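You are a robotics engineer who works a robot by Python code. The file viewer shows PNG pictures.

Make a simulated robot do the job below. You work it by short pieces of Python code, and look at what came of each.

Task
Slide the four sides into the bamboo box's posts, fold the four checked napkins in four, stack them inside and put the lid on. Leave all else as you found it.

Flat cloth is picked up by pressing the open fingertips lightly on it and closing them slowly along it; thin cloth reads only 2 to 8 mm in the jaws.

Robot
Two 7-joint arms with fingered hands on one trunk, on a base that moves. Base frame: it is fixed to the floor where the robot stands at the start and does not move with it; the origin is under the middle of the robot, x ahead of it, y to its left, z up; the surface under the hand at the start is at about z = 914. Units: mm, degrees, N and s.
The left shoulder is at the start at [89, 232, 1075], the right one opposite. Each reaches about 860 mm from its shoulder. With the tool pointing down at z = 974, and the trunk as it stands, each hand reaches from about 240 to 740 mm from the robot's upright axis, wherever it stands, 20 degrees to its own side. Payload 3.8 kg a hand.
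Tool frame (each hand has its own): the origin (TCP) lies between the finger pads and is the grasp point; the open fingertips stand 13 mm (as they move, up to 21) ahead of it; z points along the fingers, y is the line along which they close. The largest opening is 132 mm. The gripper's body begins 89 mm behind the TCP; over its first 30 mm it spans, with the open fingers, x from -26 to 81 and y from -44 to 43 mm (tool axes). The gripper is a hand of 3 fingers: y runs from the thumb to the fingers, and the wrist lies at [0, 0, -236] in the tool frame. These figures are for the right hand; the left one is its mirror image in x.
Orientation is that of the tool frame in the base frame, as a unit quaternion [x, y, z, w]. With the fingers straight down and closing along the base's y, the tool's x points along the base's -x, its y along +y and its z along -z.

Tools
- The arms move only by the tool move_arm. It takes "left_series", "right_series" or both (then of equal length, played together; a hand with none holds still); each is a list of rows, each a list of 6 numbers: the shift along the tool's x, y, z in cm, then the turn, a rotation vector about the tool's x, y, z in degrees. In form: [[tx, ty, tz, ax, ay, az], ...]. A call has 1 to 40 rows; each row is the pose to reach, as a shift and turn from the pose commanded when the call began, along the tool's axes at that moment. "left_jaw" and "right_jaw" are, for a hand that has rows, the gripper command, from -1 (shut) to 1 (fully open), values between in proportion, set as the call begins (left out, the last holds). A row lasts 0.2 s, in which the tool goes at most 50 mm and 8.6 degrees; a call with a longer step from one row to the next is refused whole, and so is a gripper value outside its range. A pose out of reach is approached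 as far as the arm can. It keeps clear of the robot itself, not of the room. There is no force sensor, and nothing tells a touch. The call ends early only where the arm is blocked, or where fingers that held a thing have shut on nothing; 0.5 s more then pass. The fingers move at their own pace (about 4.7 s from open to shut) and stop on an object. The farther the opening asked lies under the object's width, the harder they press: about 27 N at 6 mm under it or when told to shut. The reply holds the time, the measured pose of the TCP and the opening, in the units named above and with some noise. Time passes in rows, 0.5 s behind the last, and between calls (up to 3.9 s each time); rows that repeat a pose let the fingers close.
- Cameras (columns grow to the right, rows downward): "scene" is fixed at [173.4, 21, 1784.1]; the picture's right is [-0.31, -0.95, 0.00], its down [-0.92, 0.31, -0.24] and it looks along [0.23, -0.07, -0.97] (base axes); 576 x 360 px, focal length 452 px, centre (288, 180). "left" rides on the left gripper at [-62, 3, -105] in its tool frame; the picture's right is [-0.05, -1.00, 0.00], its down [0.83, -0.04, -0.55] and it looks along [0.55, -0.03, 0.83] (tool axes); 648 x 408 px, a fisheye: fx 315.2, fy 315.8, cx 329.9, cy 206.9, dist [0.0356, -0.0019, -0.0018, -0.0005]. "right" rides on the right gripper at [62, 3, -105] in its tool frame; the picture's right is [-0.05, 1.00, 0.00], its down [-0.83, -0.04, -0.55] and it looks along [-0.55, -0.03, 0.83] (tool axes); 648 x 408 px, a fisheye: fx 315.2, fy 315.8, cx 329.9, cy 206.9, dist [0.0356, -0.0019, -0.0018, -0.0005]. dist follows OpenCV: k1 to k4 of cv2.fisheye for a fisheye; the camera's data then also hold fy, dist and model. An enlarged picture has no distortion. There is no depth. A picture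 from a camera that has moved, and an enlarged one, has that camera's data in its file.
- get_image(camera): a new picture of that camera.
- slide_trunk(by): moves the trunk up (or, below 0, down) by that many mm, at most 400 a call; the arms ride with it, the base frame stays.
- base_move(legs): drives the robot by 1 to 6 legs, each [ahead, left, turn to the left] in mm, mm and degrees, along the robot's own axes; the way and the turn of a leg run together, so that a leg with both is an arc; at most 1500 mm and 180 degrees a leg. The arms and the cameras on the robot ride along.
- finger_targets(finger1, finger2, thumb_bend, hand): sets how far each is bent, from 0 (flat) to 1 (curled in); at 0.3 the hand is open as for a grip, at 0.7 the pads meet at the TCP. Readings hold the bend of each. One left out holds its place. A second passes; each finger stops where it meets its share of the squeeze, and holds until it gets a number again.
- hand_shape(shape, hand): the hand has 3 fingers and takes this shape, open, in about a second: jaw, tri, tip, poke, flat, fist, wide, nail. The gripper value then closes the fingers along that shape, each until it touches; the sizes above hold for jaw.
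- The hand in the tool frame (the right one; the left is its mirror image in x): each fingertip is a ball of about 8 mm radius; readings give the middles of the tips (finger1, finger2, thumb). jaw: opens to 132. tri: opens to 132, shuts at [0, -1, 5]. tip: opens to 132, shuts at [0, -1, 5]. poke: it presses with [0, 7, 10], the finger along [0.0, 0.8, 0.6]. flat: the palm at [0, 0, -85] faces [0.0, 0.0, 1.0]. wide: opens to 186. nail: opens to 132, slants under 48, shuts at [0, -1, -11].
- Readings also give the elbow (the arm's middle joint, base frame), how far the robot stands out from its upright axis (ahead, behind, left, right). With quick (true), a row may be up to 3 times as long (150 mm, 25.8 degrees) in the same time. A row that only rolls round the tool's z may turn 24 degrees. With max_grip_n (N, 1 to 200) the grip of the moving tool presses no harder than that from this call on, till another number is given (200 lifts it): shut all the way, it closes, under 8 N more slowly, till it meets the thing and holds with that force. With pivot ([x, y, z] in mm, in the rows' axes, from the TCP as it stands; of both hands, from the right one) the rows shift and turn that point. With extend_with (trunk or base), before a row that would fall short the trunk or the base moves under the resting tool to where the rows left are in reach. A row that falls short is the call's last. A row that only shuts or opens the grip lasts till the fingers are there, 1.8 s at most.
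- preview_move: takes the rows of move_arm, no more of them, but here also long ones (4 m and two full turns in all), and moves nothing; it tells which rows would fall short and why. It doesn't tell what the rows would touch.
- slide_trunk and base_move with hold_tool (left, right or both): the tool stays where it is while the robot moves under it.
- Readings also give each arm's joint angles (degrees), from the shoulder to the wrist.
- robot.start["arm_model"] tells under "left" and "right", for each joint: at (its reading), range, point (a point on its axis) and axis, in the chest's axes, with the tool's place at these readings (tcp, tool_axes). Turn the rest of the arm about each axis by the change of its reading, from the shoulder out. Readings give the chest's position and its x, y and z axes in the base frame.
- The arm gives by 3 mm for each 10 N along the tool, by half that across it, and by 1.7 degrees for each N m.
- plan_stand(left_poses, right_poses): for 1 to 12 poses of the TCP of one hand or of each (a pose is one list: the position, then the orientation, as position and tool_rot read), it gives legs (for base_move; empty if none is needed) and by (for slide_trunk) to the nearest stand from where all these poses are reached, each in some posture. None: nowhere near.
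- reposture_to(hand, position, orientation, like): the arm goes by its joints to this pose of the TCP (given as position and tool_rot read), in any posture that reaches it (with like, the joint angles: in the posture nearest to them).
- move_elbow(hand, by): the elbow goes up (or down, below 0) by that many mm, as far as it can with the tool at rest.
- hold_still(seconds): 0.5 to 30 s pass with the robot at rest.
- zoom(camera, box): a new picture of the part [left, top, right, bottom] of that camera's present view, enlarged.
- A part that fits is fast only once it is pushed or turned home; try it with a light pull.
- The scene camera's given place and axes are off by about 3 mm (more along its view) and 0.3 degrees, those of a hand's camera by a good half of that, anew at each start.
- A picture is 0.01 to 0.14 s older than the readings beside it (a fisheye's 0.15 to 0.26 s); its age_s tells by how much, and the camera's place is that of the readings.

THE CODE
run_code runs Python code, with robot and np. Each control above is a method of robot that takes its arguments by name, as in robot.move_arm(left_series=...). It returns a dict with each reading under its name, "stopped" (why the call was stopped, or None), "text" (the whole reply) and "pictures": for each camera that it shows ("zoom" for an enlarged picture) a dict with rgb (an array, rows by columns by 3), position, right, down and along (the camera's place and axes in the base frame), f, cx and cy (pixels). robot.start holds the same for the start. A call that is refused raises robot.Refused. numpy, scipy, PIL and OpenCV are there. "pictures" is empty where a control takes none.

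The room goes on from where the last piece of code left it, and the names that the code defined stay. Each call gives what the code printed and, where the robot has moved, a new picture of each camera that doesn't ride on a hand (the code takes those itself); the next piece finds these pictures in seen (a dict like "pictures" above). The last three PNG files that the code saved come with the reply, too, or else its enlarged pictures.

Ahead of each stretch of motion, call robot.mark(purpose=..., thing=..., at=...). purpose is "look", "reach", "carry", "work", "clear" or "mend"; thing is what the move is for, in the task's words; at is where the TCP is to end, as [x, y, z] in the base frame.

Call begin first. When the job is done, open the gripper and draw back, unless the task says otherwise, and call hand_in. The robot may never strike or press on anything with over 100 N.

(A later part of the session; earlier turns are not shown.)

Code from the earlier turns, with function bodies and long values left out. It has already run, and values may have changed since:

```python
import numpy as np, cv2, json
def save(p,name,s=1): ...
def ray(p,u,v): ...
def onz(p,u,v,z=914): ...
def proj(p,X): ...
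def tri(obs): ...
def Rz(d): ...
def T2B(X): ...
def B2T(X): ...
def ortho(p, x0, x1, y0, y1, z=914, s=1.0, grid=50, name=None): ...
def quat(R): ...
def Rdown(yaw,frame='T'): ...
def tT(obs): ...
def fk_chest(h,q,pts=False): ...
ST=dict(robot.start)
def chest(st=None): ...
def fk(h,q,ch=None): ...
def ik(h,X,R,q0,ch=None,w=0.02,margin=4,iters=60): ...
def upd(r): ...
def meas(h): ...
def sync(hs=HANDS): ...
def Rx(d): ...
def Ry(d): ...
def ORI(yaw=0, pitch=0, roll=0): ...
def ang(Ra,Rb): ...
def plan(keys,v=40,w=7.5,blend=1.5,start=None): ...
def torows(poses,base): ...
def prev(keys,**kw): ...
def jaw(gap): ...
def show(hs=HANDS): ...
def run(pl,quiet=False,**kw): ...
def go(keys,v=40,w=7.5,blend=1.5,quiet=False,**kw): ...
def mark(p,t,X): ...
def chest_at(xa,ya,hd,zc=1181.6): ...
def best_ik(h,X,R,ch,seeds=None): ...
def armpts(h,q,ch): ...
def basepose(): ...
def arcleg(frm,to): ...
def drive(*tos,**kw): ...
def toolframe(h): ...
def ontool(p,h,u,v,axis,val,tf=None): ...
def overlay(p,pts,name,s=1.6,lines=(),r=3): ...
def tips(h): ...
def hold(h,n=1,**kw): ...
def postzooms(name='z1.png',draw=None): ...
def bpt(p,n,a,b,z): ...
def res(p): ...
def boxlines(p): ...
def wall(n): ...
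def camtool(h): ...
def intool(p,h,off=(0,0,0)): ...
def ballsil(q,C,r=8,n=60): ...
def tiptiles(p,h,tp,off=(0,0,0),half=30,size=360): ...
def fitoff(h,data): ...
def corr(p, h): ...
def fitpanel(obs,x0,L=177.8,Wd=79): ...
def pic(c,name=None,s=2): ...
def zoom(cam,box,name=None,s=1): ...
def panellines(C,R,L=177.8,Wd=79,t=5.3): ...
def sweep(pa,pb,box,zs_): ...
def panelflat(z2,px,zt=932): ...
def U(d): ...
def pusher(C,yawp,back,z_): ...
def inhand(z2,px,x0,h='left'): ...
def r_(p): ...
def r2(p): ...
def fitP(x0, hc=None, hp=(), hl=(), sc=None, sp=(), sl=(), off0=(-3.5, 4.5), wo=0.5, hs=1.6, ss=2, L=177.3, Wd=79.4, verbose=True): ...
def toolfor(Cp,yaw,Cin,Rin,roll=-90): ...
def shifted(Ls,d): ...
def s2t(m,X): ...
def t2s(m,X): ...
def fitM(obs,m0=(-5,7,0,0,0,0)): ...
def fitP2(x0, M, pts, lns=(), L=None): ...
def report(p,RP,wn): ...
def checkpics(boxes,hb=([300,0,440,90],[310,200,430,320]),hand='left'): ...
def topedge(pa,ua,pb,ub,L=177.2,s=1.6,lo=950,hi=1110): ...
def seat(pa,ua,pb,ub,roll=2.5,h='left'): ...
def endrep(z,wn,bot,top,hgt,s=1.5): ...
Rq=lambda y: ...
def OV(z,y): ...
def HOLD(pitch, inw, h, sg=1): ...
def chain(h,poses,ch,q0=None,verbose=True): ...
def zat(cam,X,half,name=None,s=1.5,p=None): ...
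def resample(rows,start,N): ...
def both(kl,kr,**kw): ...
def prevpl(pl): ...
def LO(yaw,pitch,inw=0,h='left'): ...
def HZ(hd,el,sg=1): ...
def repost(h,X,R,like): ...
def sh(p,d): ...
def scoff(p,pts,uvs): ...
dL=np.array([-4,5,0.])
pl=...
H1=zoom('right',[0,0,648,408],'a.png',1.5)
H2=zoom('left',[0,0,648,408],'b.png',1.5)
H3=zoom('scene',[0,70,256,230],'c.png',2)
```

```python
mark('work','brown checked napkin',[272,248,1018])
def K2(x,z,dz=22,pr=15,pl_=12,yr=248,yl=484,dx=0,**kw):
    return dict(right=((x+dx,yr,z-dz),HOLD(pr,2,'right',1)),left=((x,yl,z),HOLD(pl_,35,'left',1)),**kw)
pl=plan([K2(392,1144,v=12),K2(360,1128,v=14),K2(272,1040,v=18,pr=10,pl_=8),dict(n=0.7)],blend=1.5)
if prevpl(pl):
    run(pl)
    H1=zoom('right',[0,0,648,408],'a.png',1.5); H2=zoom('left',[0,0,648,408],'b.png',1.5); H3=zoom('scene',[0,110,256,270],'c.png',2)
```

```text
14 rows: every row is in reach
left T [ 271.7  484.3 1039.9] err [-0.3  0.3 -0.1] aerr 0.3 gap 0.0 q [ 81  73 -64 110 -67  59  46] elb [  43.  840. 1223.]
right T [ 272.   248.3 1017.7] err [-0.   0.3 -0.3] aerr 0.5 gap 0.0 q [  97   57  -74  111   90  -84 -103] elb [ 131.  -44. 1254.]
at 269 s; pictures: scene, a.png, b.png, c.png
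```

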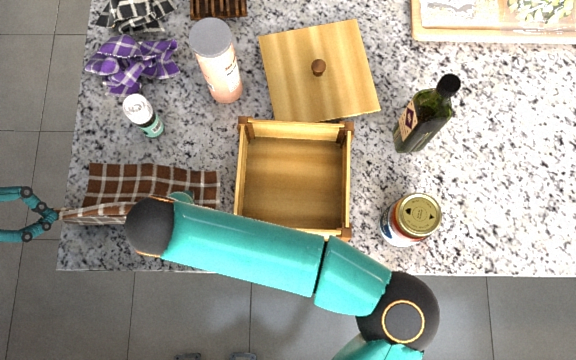

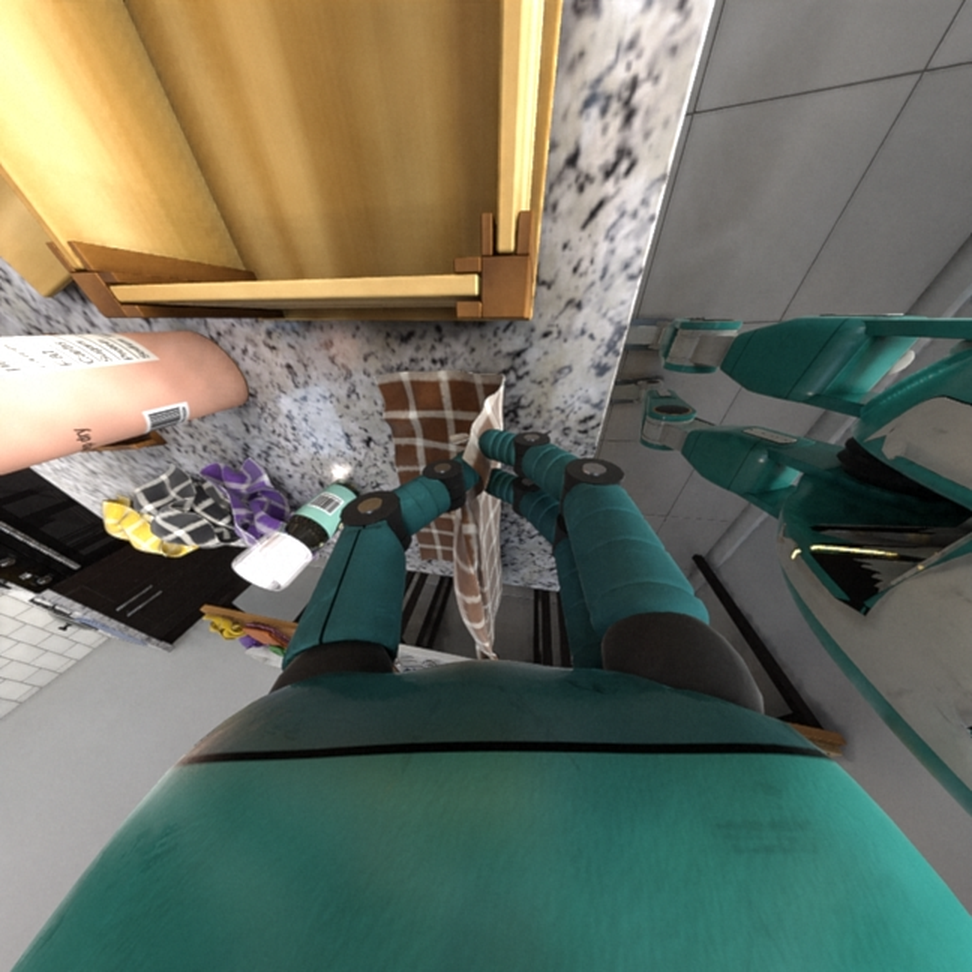

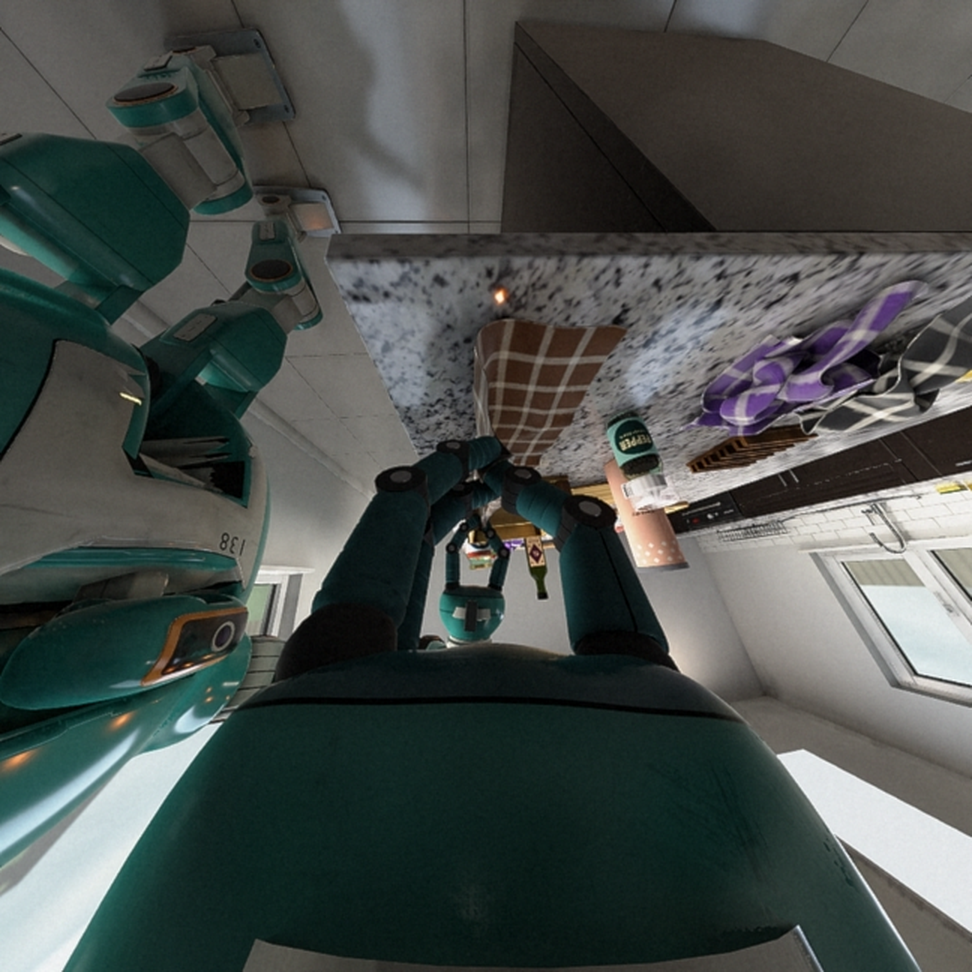

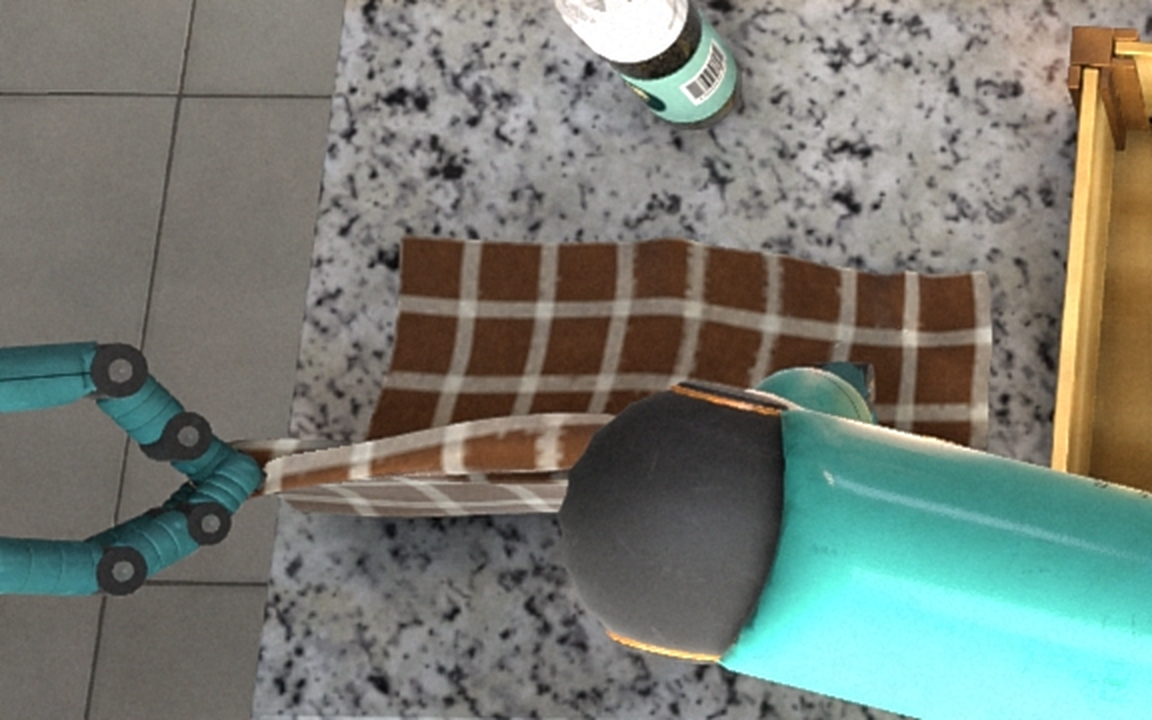

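```python
C_=B2T(onz(H3,403/2,238/2,915)); D_=B2T(onz(H3,987/2,272/2,915)); print(C_,D_,np.linalg.norm(C_-D_))
print('C left',B2T(onz(H2,627/1.5,326/1.5,915.5)),'D right',B2T(onz(H1,375/1.5,378/1.5,918)))
print([B2T(onz(H3,u/2,v/2,915)).round() for u,v in [(398,305),(383,380),(989,337),(988,413)]])
Hg=zoom('left',[250,130,410,290],'a.png',1.3); Hr=zoom('right',[230,100,410,280],'b.png',1.3)
```

```text
[401.6 474.5 915. ] [388.5 214.7 915. ] 260.14181810662194
C left [401.2 478.  915.5] D right [389.5 222.7 918. ]
[array([371., 473., 915.]), array([337., 476., 915.]), array([359., 212., 915.]), array([325., 211., 915.])]
at 269 s; pictures: a.png, b.png
```

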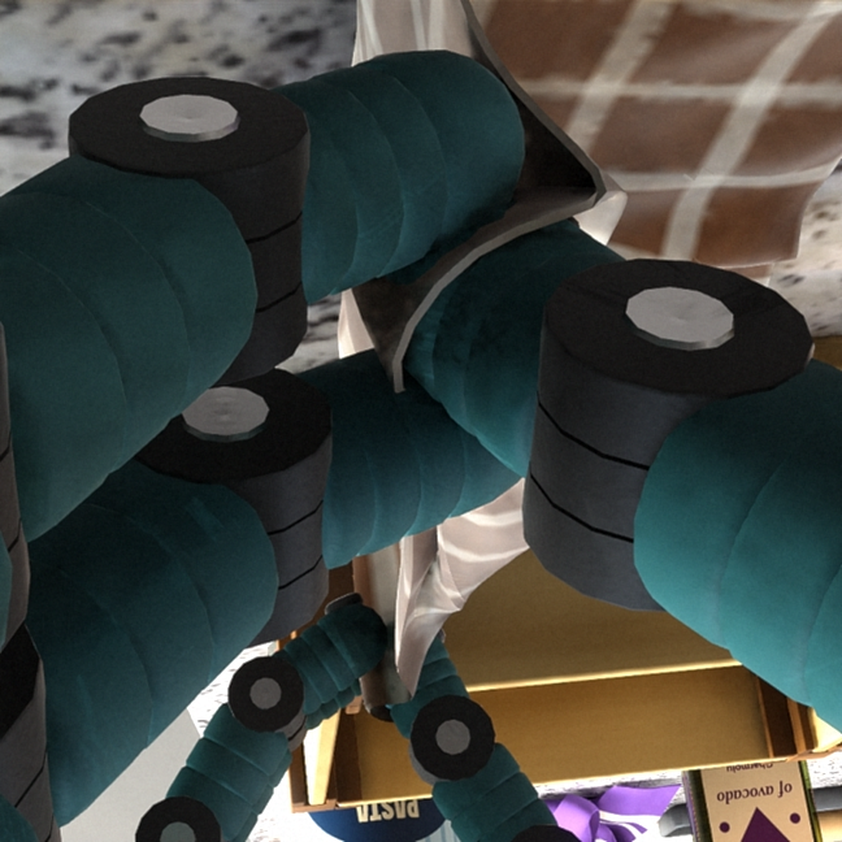

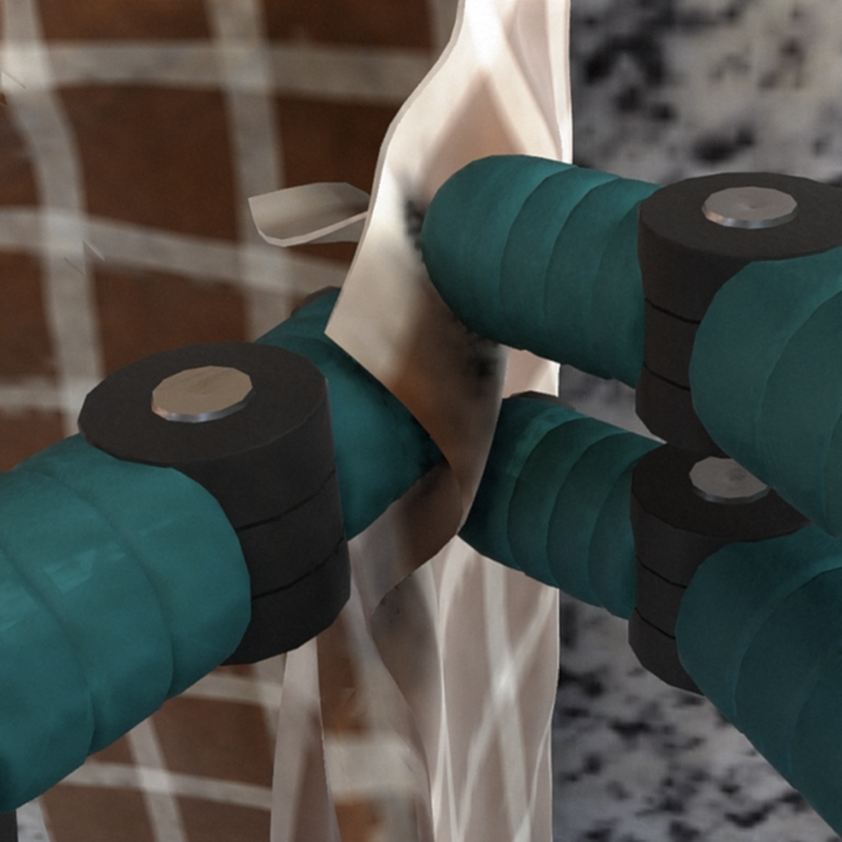

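```python
mark('work','brown checked napkin',[316,246,933])
RRf=Rz(-3)@HOLD(0,0,'right',1); RLf=Rz(-3)@HOLD(0,30,'left',1)
pl=plan([dict(right=((292,247,995),HOLD(6,1,'right',1)),left=((315,478,1020),HOLD(4,33,'left',1)),v=16),
         dict(right=((316,246,950),RRf),left=((366,470,956),RLf),v=16),dict(n=0.7)],blend=1.5)
if prevpl(pl):
    run(pl)
    H1=zoom('right',[100,0,548,408],'a.png',1.5); H2=zoom('left',[100,0,548,408],'b.png',1.5); H3=zoom('scene',[40,130,248,260],'c.png',2)
```

```text
11 rows: every row is in reach
left T [365.7 470.1 956. ] err [-0.3  0.1  0. ] aerr 0.2 gap 0.0 q [ 82  51 -69  74 -67  71  31] elb [ 121.  751. 1175.]
right T [316.3 246.6 949.6] err [ 0.3  0.6 -0.4] aerr 0.5 gap 0.0 q [  91   48  -77   91   93  -84 -114] elb [ 155.   -6. 1211.]
at 272 s; pictures: scene, a.png, b.png, c.png
```

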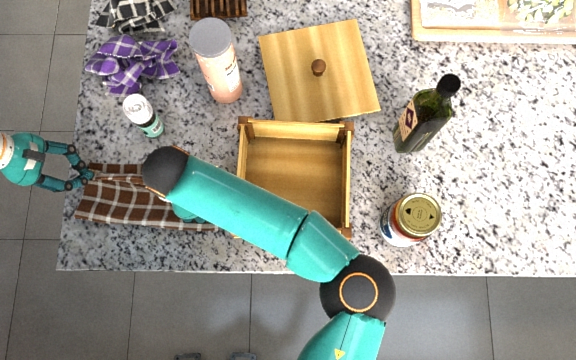

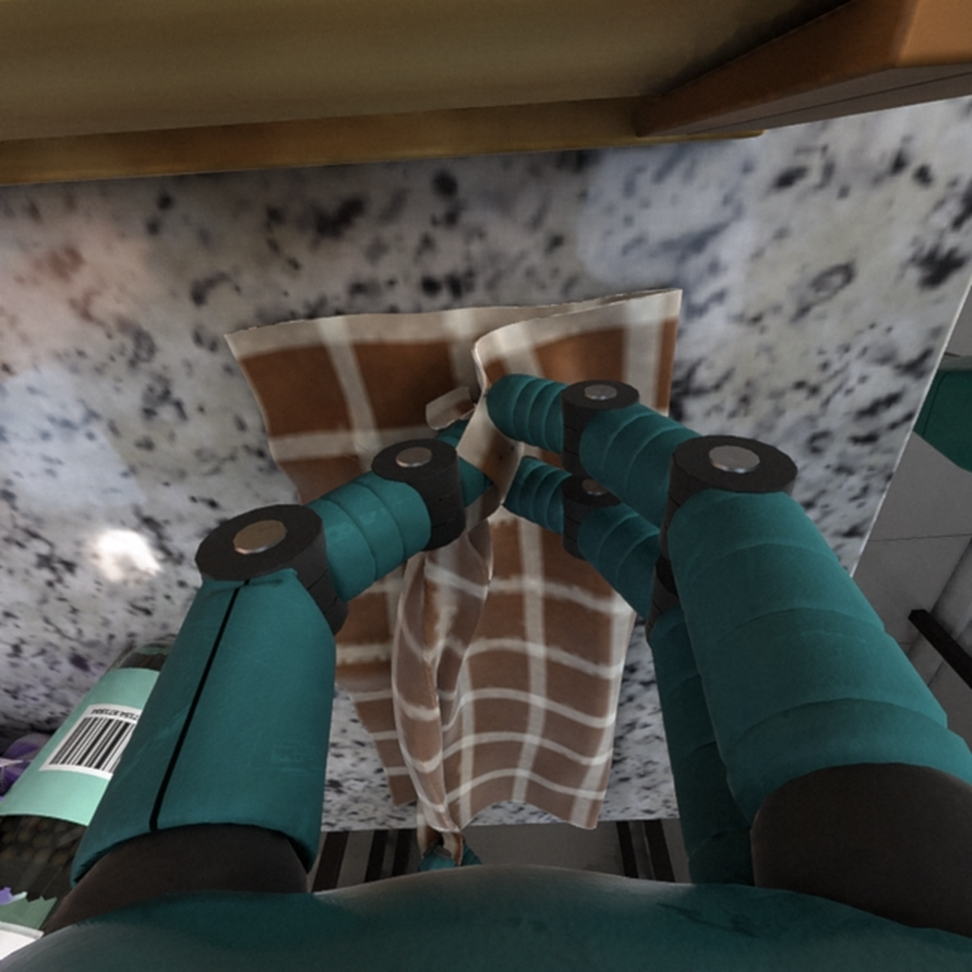

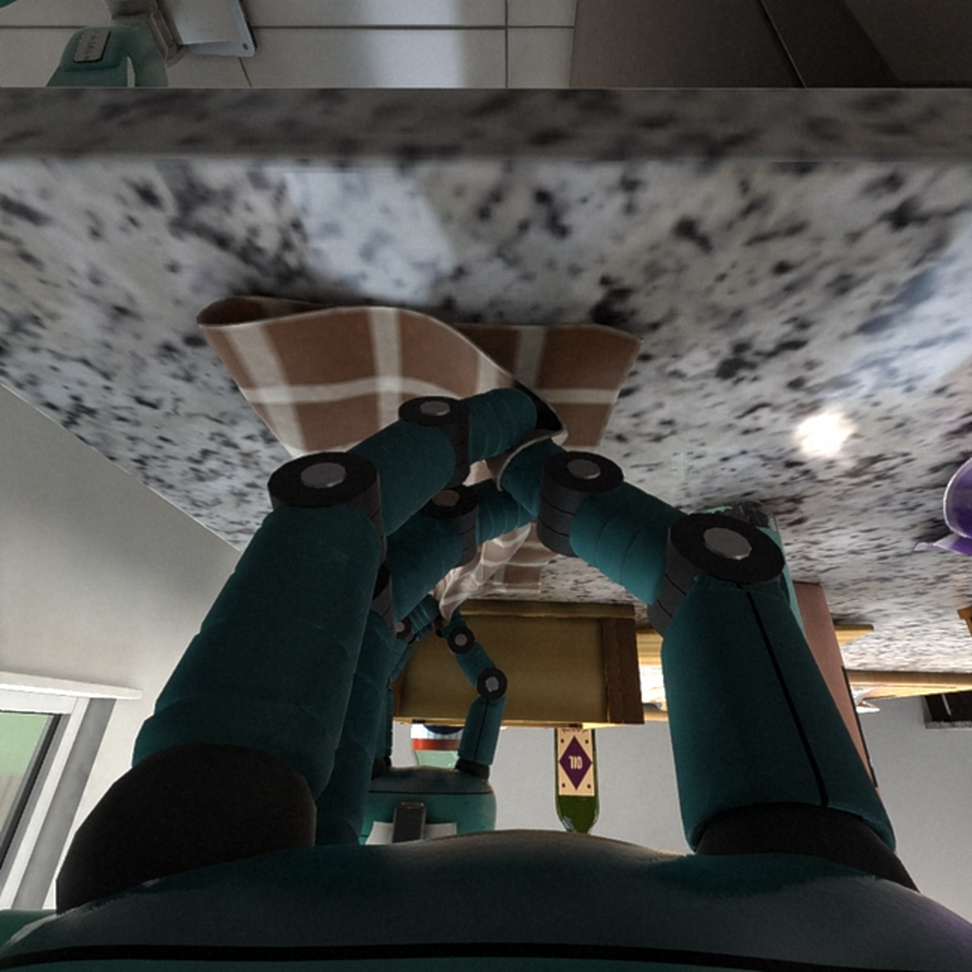

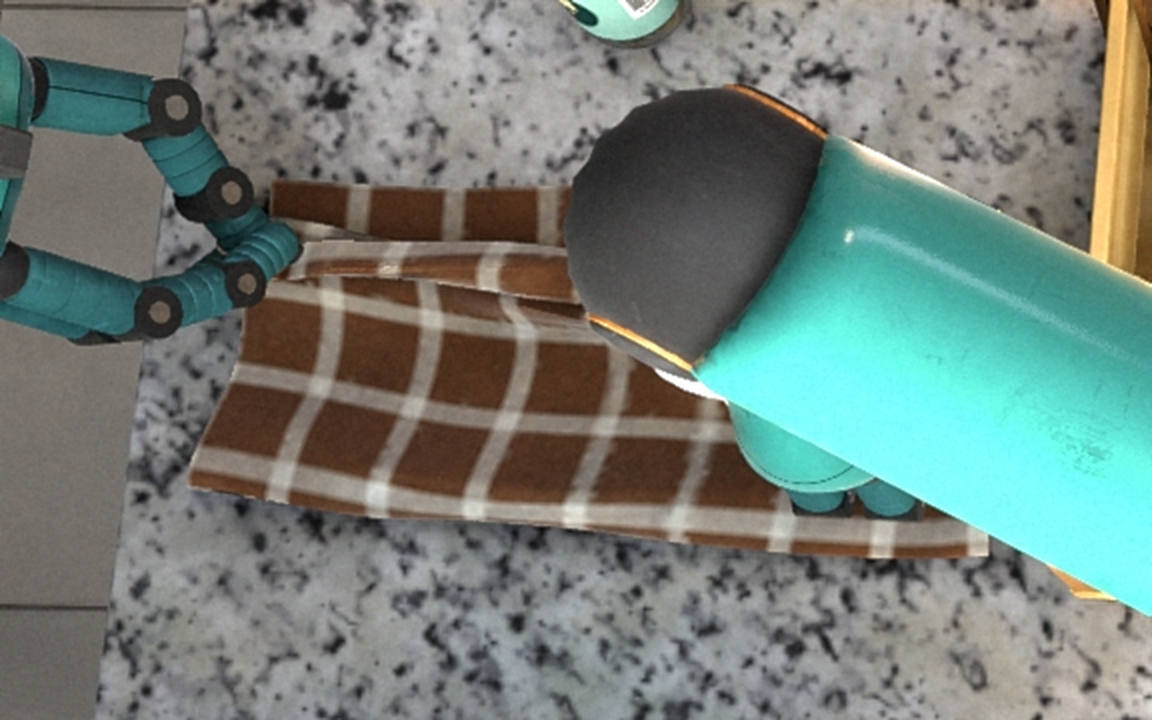

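```python
for n,a,z in [('C',(273,182),915),('foldL',(190,486),920),('foldR',(988,556),920),('foldM',(570,528),920),('s4L',(200,462),924),('s5L',(235,373),925),('s5',(322,385),925),('s6',(332,305),930),('s4R',(978,530),923)]:
    print(n,B2T(onz(H3,a[0]/2,a[1]/2,z)).round())
for n,a,z in [('D',(224,335),918),('fold',(682,290),922),('s1',(335,318),918),('s2',(455,308),918),('t4',(650,296),924),('t5',(505,327),930)]:
    print(n,B2T(onz(H1,a[0]/1.5,a[1]/1.5,z)).round())
for n,a,z in [('C',(640,341),916),('fold',(197,320),921),('s1',(535,326),916),('t4',(232,322),925),('t5',(380,307),925)]:
    print(n,B2T(onz(H2,a[0]/1.5,a[1]/1.5,z)).round())
```

```text
C [402. 475. 915.]
foldL [290. 489. 920.]
foldR [268. 210. 920.]
foldM [277. 356. 920.]
s4L [298. 485. 924.]
s5L [329. 476. 925.]
s5 [325. 445. 925.]
s6 [353. 442. 930.]
s4R [277. 214. 923.]
D [392. 218. 918.]
fold [268. 218. 922.]
s1 [360. 217. 918.]
s2 [327. 218. 918.]
t4 [276. 219. 924.]
t5 [313. 221. 930.]
C [402. 475. 916.]
fold [281. 486. 921.]
s1 [371. 480. 916.]
t4 [293. 489. 925.]
t5 [333. 494. 925.]
at 272 s; pictures: none, as the robot has not moved
```

```python
pl=plan([dict(right=((312,244,934),RRf),left=((354,471,940),RLf),v=6),dict(n=0.7)],blend=1)
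run(pl)
H1=zoom('right',[100,0,548,408],'a.png',1.5); H2=zoom('left',[100,0,548,408],'b.png',1.5); H3=zoom('scene',[40,130,248,260],'c.png',2)
```

```text
left T [354.1 471.4 940.2] err [0.1 0.4 0.2] aerr 0.3 gap 0.0 q [ 80  52 -70  78 -68  68  32] elb [ 116.  760. 1168.]
right T [312.  244.5 935. ] err [0.  0.5 1. ] aerr 0.2 gap 0.0 q [  90   48  -78   91   92  -84 -114] elb [ 154.   -9. 1203.]
at 273 s; pictures: scene, a.png, b.png, c.png
```

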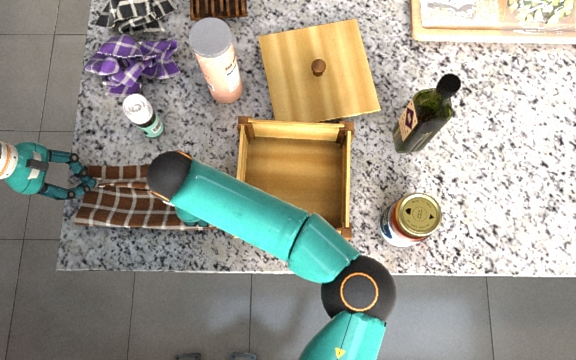

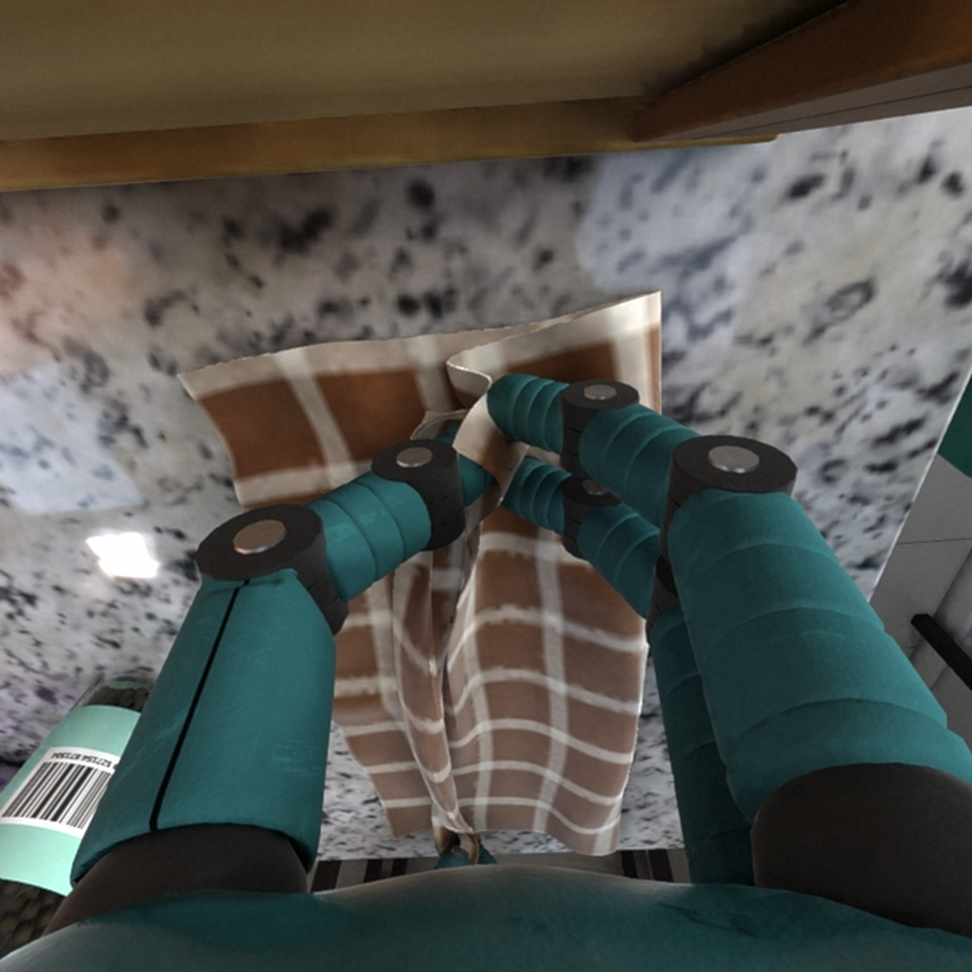

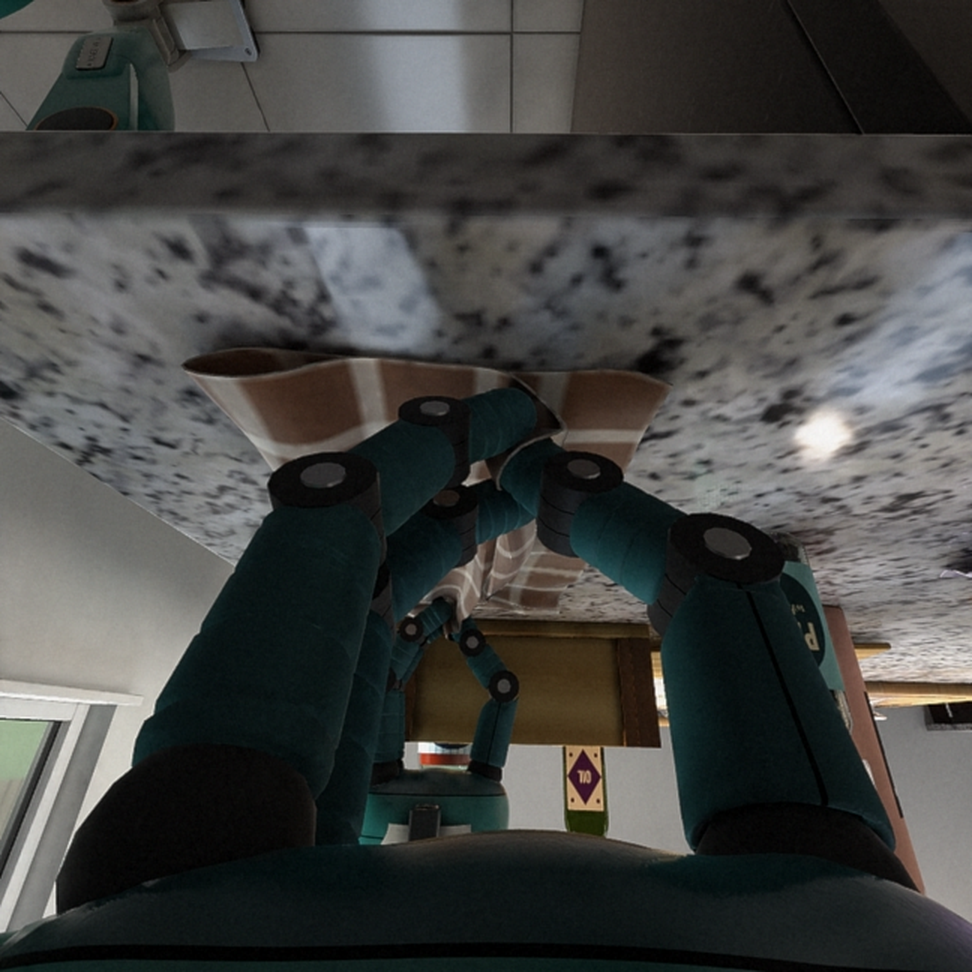

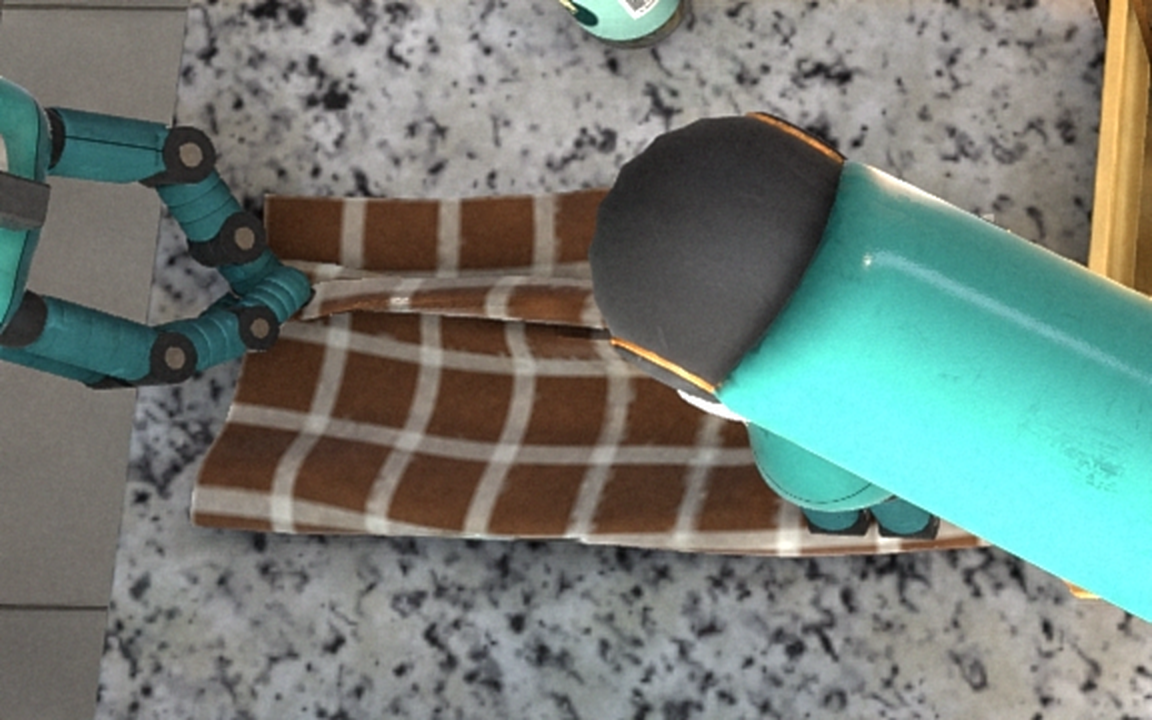

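```python
mark('mend','brown checked napkin',[252,246,993])
pl=plan([dict(right=((295,246,975),RRf),left=((315,476,995),RLf),v=18),
         dict(right=((250,246,996),HOLD(5,0,'right',1)),left=((253,480,1017),HOLD(5,30,'left',1)),v=18),dict(n=0.5)],blend=1.5)
if prevpl(pl):
    run(pl)
    H1=zoom('right',[100,0,548,408],'a.png',1.5); H2=zoom('left',[100,0,548,408],'b.png',1.5); H3=zoom('scene',[40,130,248,260],'c.png',2)
```

```text
10 rows: every row is in reach
left T [ 253.1  479.9 1016.9] err [ 0.1 -0.1 -0.1] aerr 0.4 gap 0.0 q [ 83  72 -67 112 -71  62  52] elb [  52.  833. 1225.]
right T [249.9 246.3 995.9] err [-0.1  0.3 -0.1] aerr 0.3 gap 0.0 q [  95   55  -75  111   93  -86 -102] elb [ 137.  -38. 1244.]
at 276 s; pictures: scene, a.png, b.png, c.png
```

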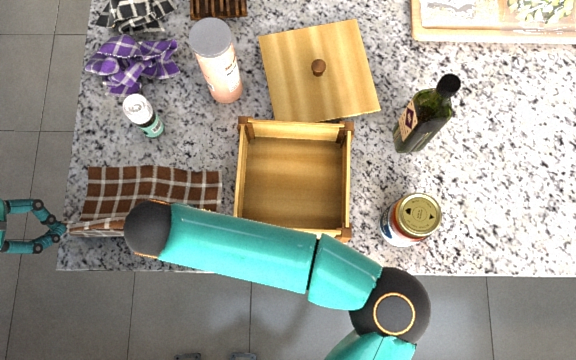

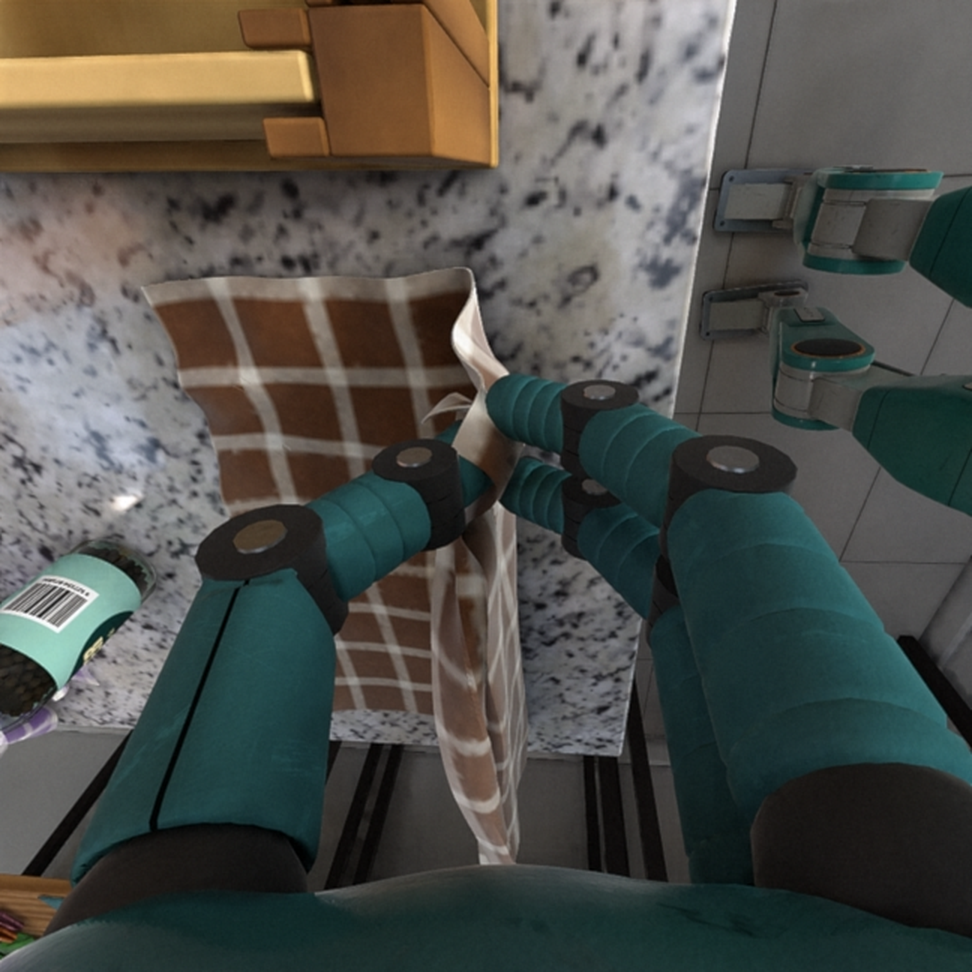

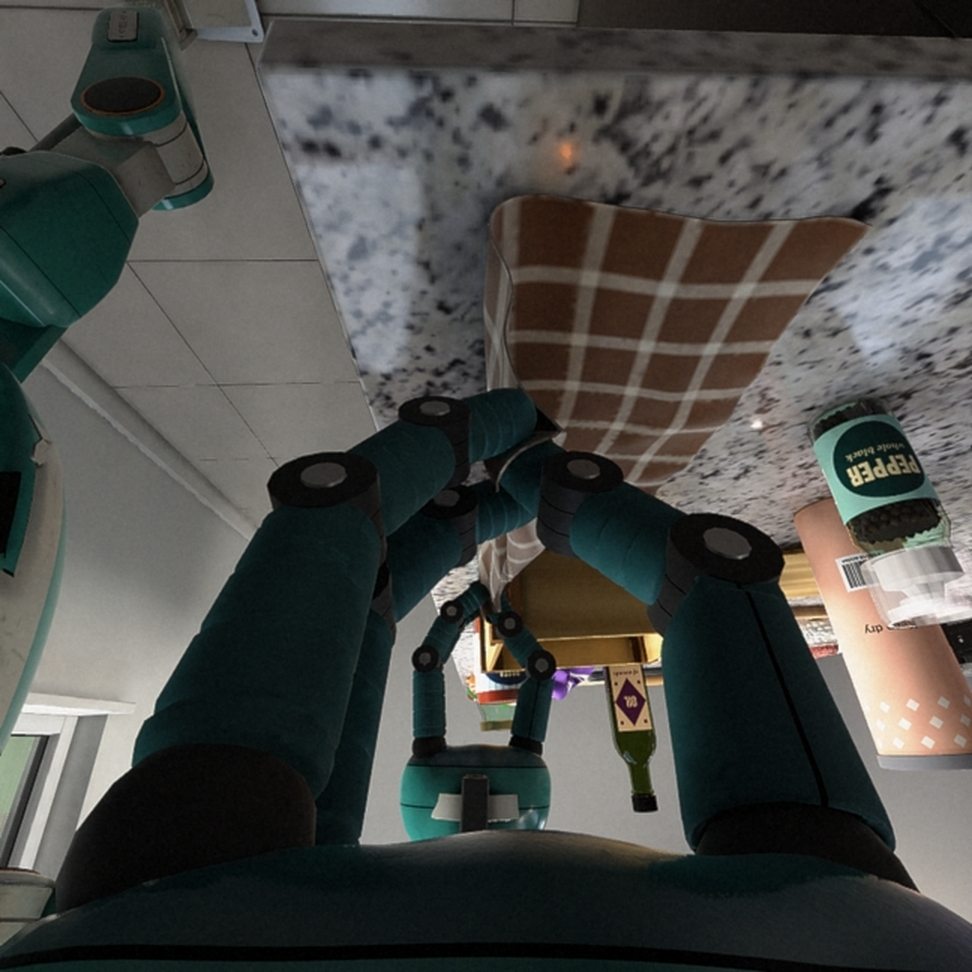

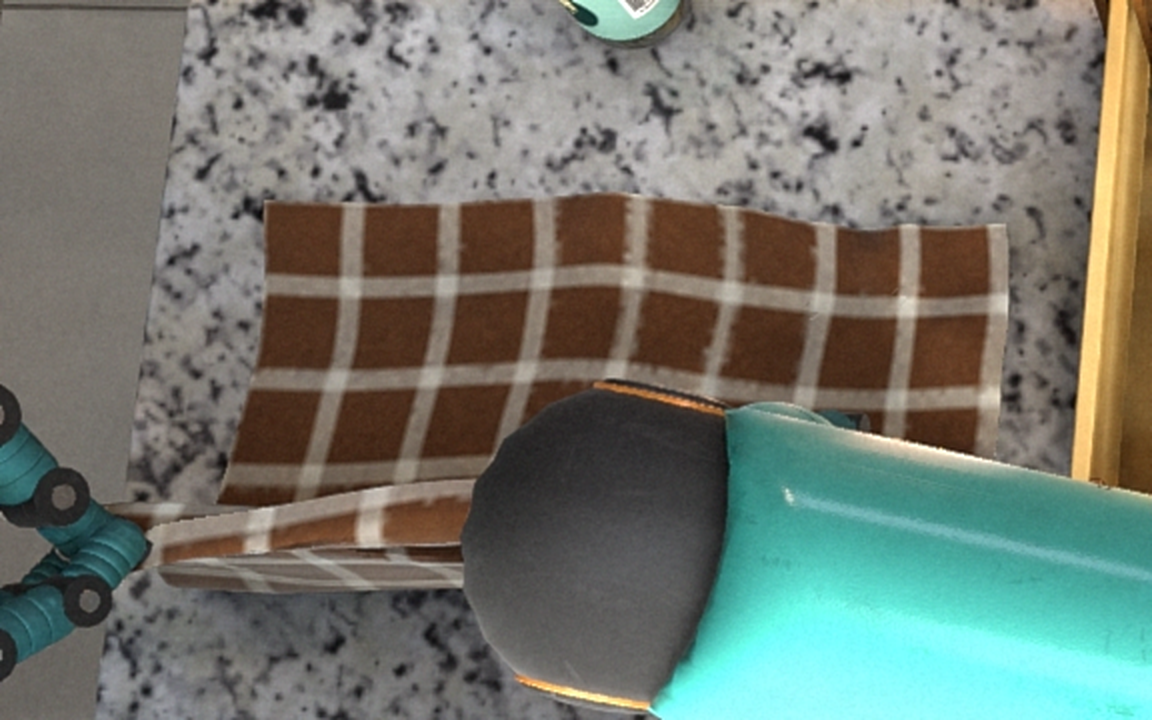

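```python
print(B2T(onz(H3,265/2,201/2,915)),B2T(onz(H3,1008/2,224/2,915)),B2T(onz(H1,141/1.5,288/1.5,918)),B2T(onz(H2,873/1.5,226/1.5,915.5)))
mark('work','brown checked napkin',[311,241,934])
RRf=Rz(-1)@HOLD(0,0,'right',1); RLf=Rz(-1)@HOLD(0,30,'left',1)
pl=plan([dict(right=((276,244,970),RRf),left=((290,477,988),RLf),v=16),
         dict(right=((298,242,947),RRf),left=((328,473,957),RLf),v=16),
         dict(right=((310,241,934),RRf),left=((348,471,940),RLf),v=10),dict(n=0.7)],blend=1.5)
run(pl)
H1=zoom('right',[100,0,548,408],'a.png',1.5); H2=zoom('left',[100,0,548,408],'b.png',1.5); H3=zoom('scene',[40,130,248,260],'c.png',2)
```

```text
[394.6 477.1 915. ] [388.5 209.4 915. ] [392.1 217.  918. ] [397.2 477.  915.5]
left T [347.8 471.5 940. ] err [-0.2  0.5  0. ] aerr 0.4 gap 0.0 q [ 80  54 -70  81 -69  66  35] elb [ 110.  768. 1171.]
right T [309.8 241.8 934.9] err [-0.2  0.8  0.9] aerr 0.1 gap 0.0 q [  90   48  -79   92   92  -83 -115] elb [ 152.  -10. 1207.]
at 278 s; pictures: scene, a.png, b.png, c.png
```

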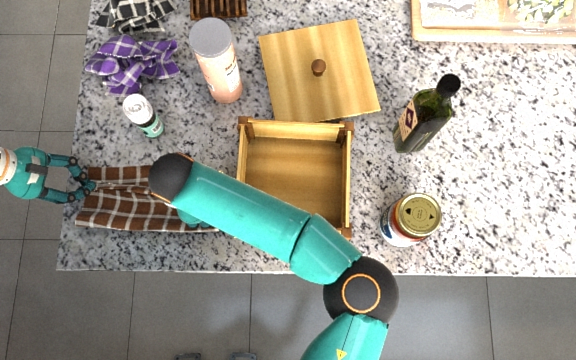

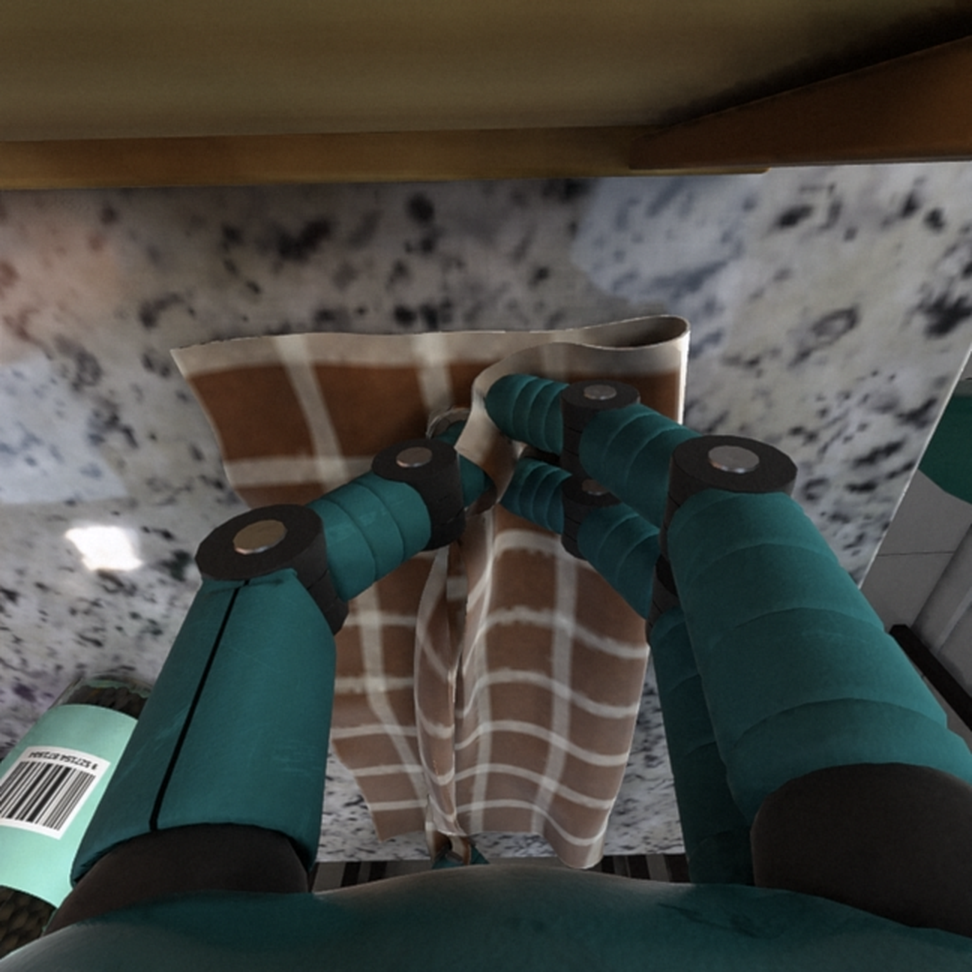

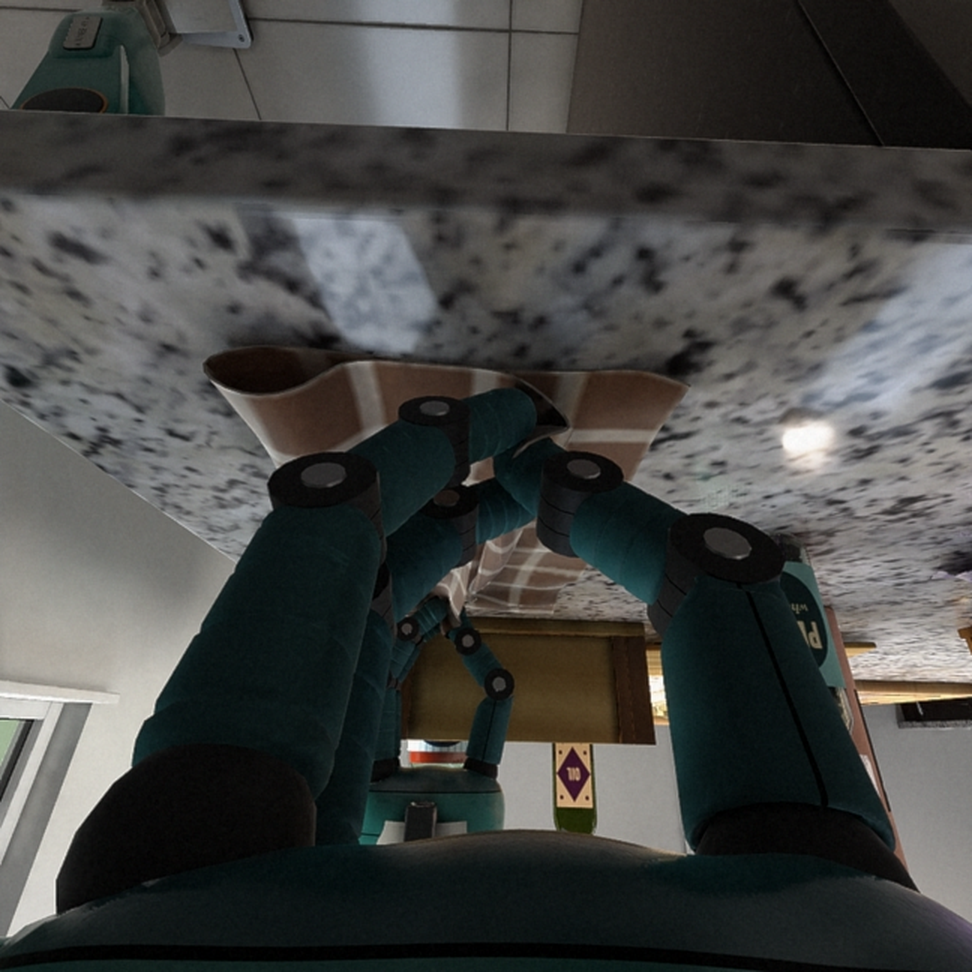

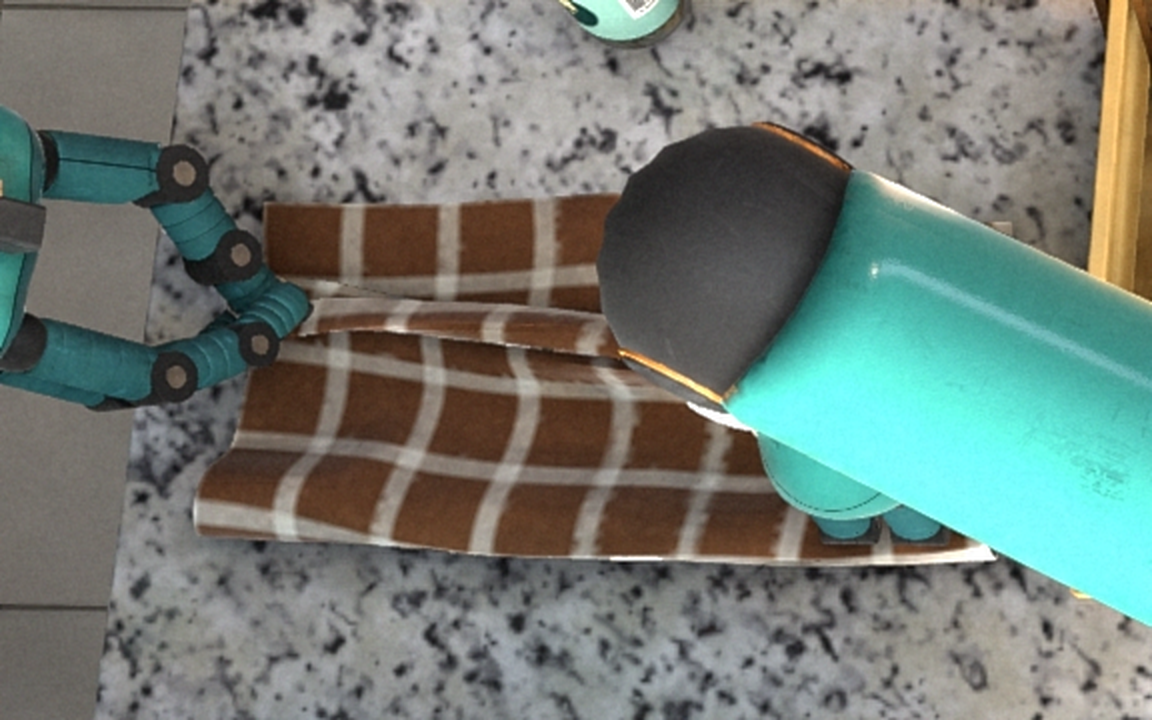

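```python
mark('clear','brown checked napkin',[343,241,934])
pl=plan([dict(right=((312,241,934.3),RRf),left=((350,471,940),RLf),n=1.5),dict(right=((342,241,934.3),RRf),left=((385,470,940),RLf),n=8),dict(left=((418,470,941),RLf),n=3)],blend=0.5)
run(pl,right_jaw=jaw(50),left_jaw=jaw(36))
H1=zoom('right',[100,0,548,408],'a.png',1.5); H2=zoom('left',[100,0,548,408],'b.png',1.5); H3=zoom('scene',[40,130,248,260],'c.png',2)
```

```text
left T [416.8 470.5 941.5] err [-1.2  0.5  0.5] aerr 0.3 gap 35.6 q [ 84  41 -69  54 -66  74  22] elb [ 143.  702. 1165.]
right T [342.2 241.6 934.1] err [ 0.2  0.6 -0.2] aerr 0.1 gap 50.0 q [  90   45  -78   83   92  -84 -121] elb [ 159.    7. 1202.]
at 281 s; pictures: scene, a.png, b.png, c.png
```

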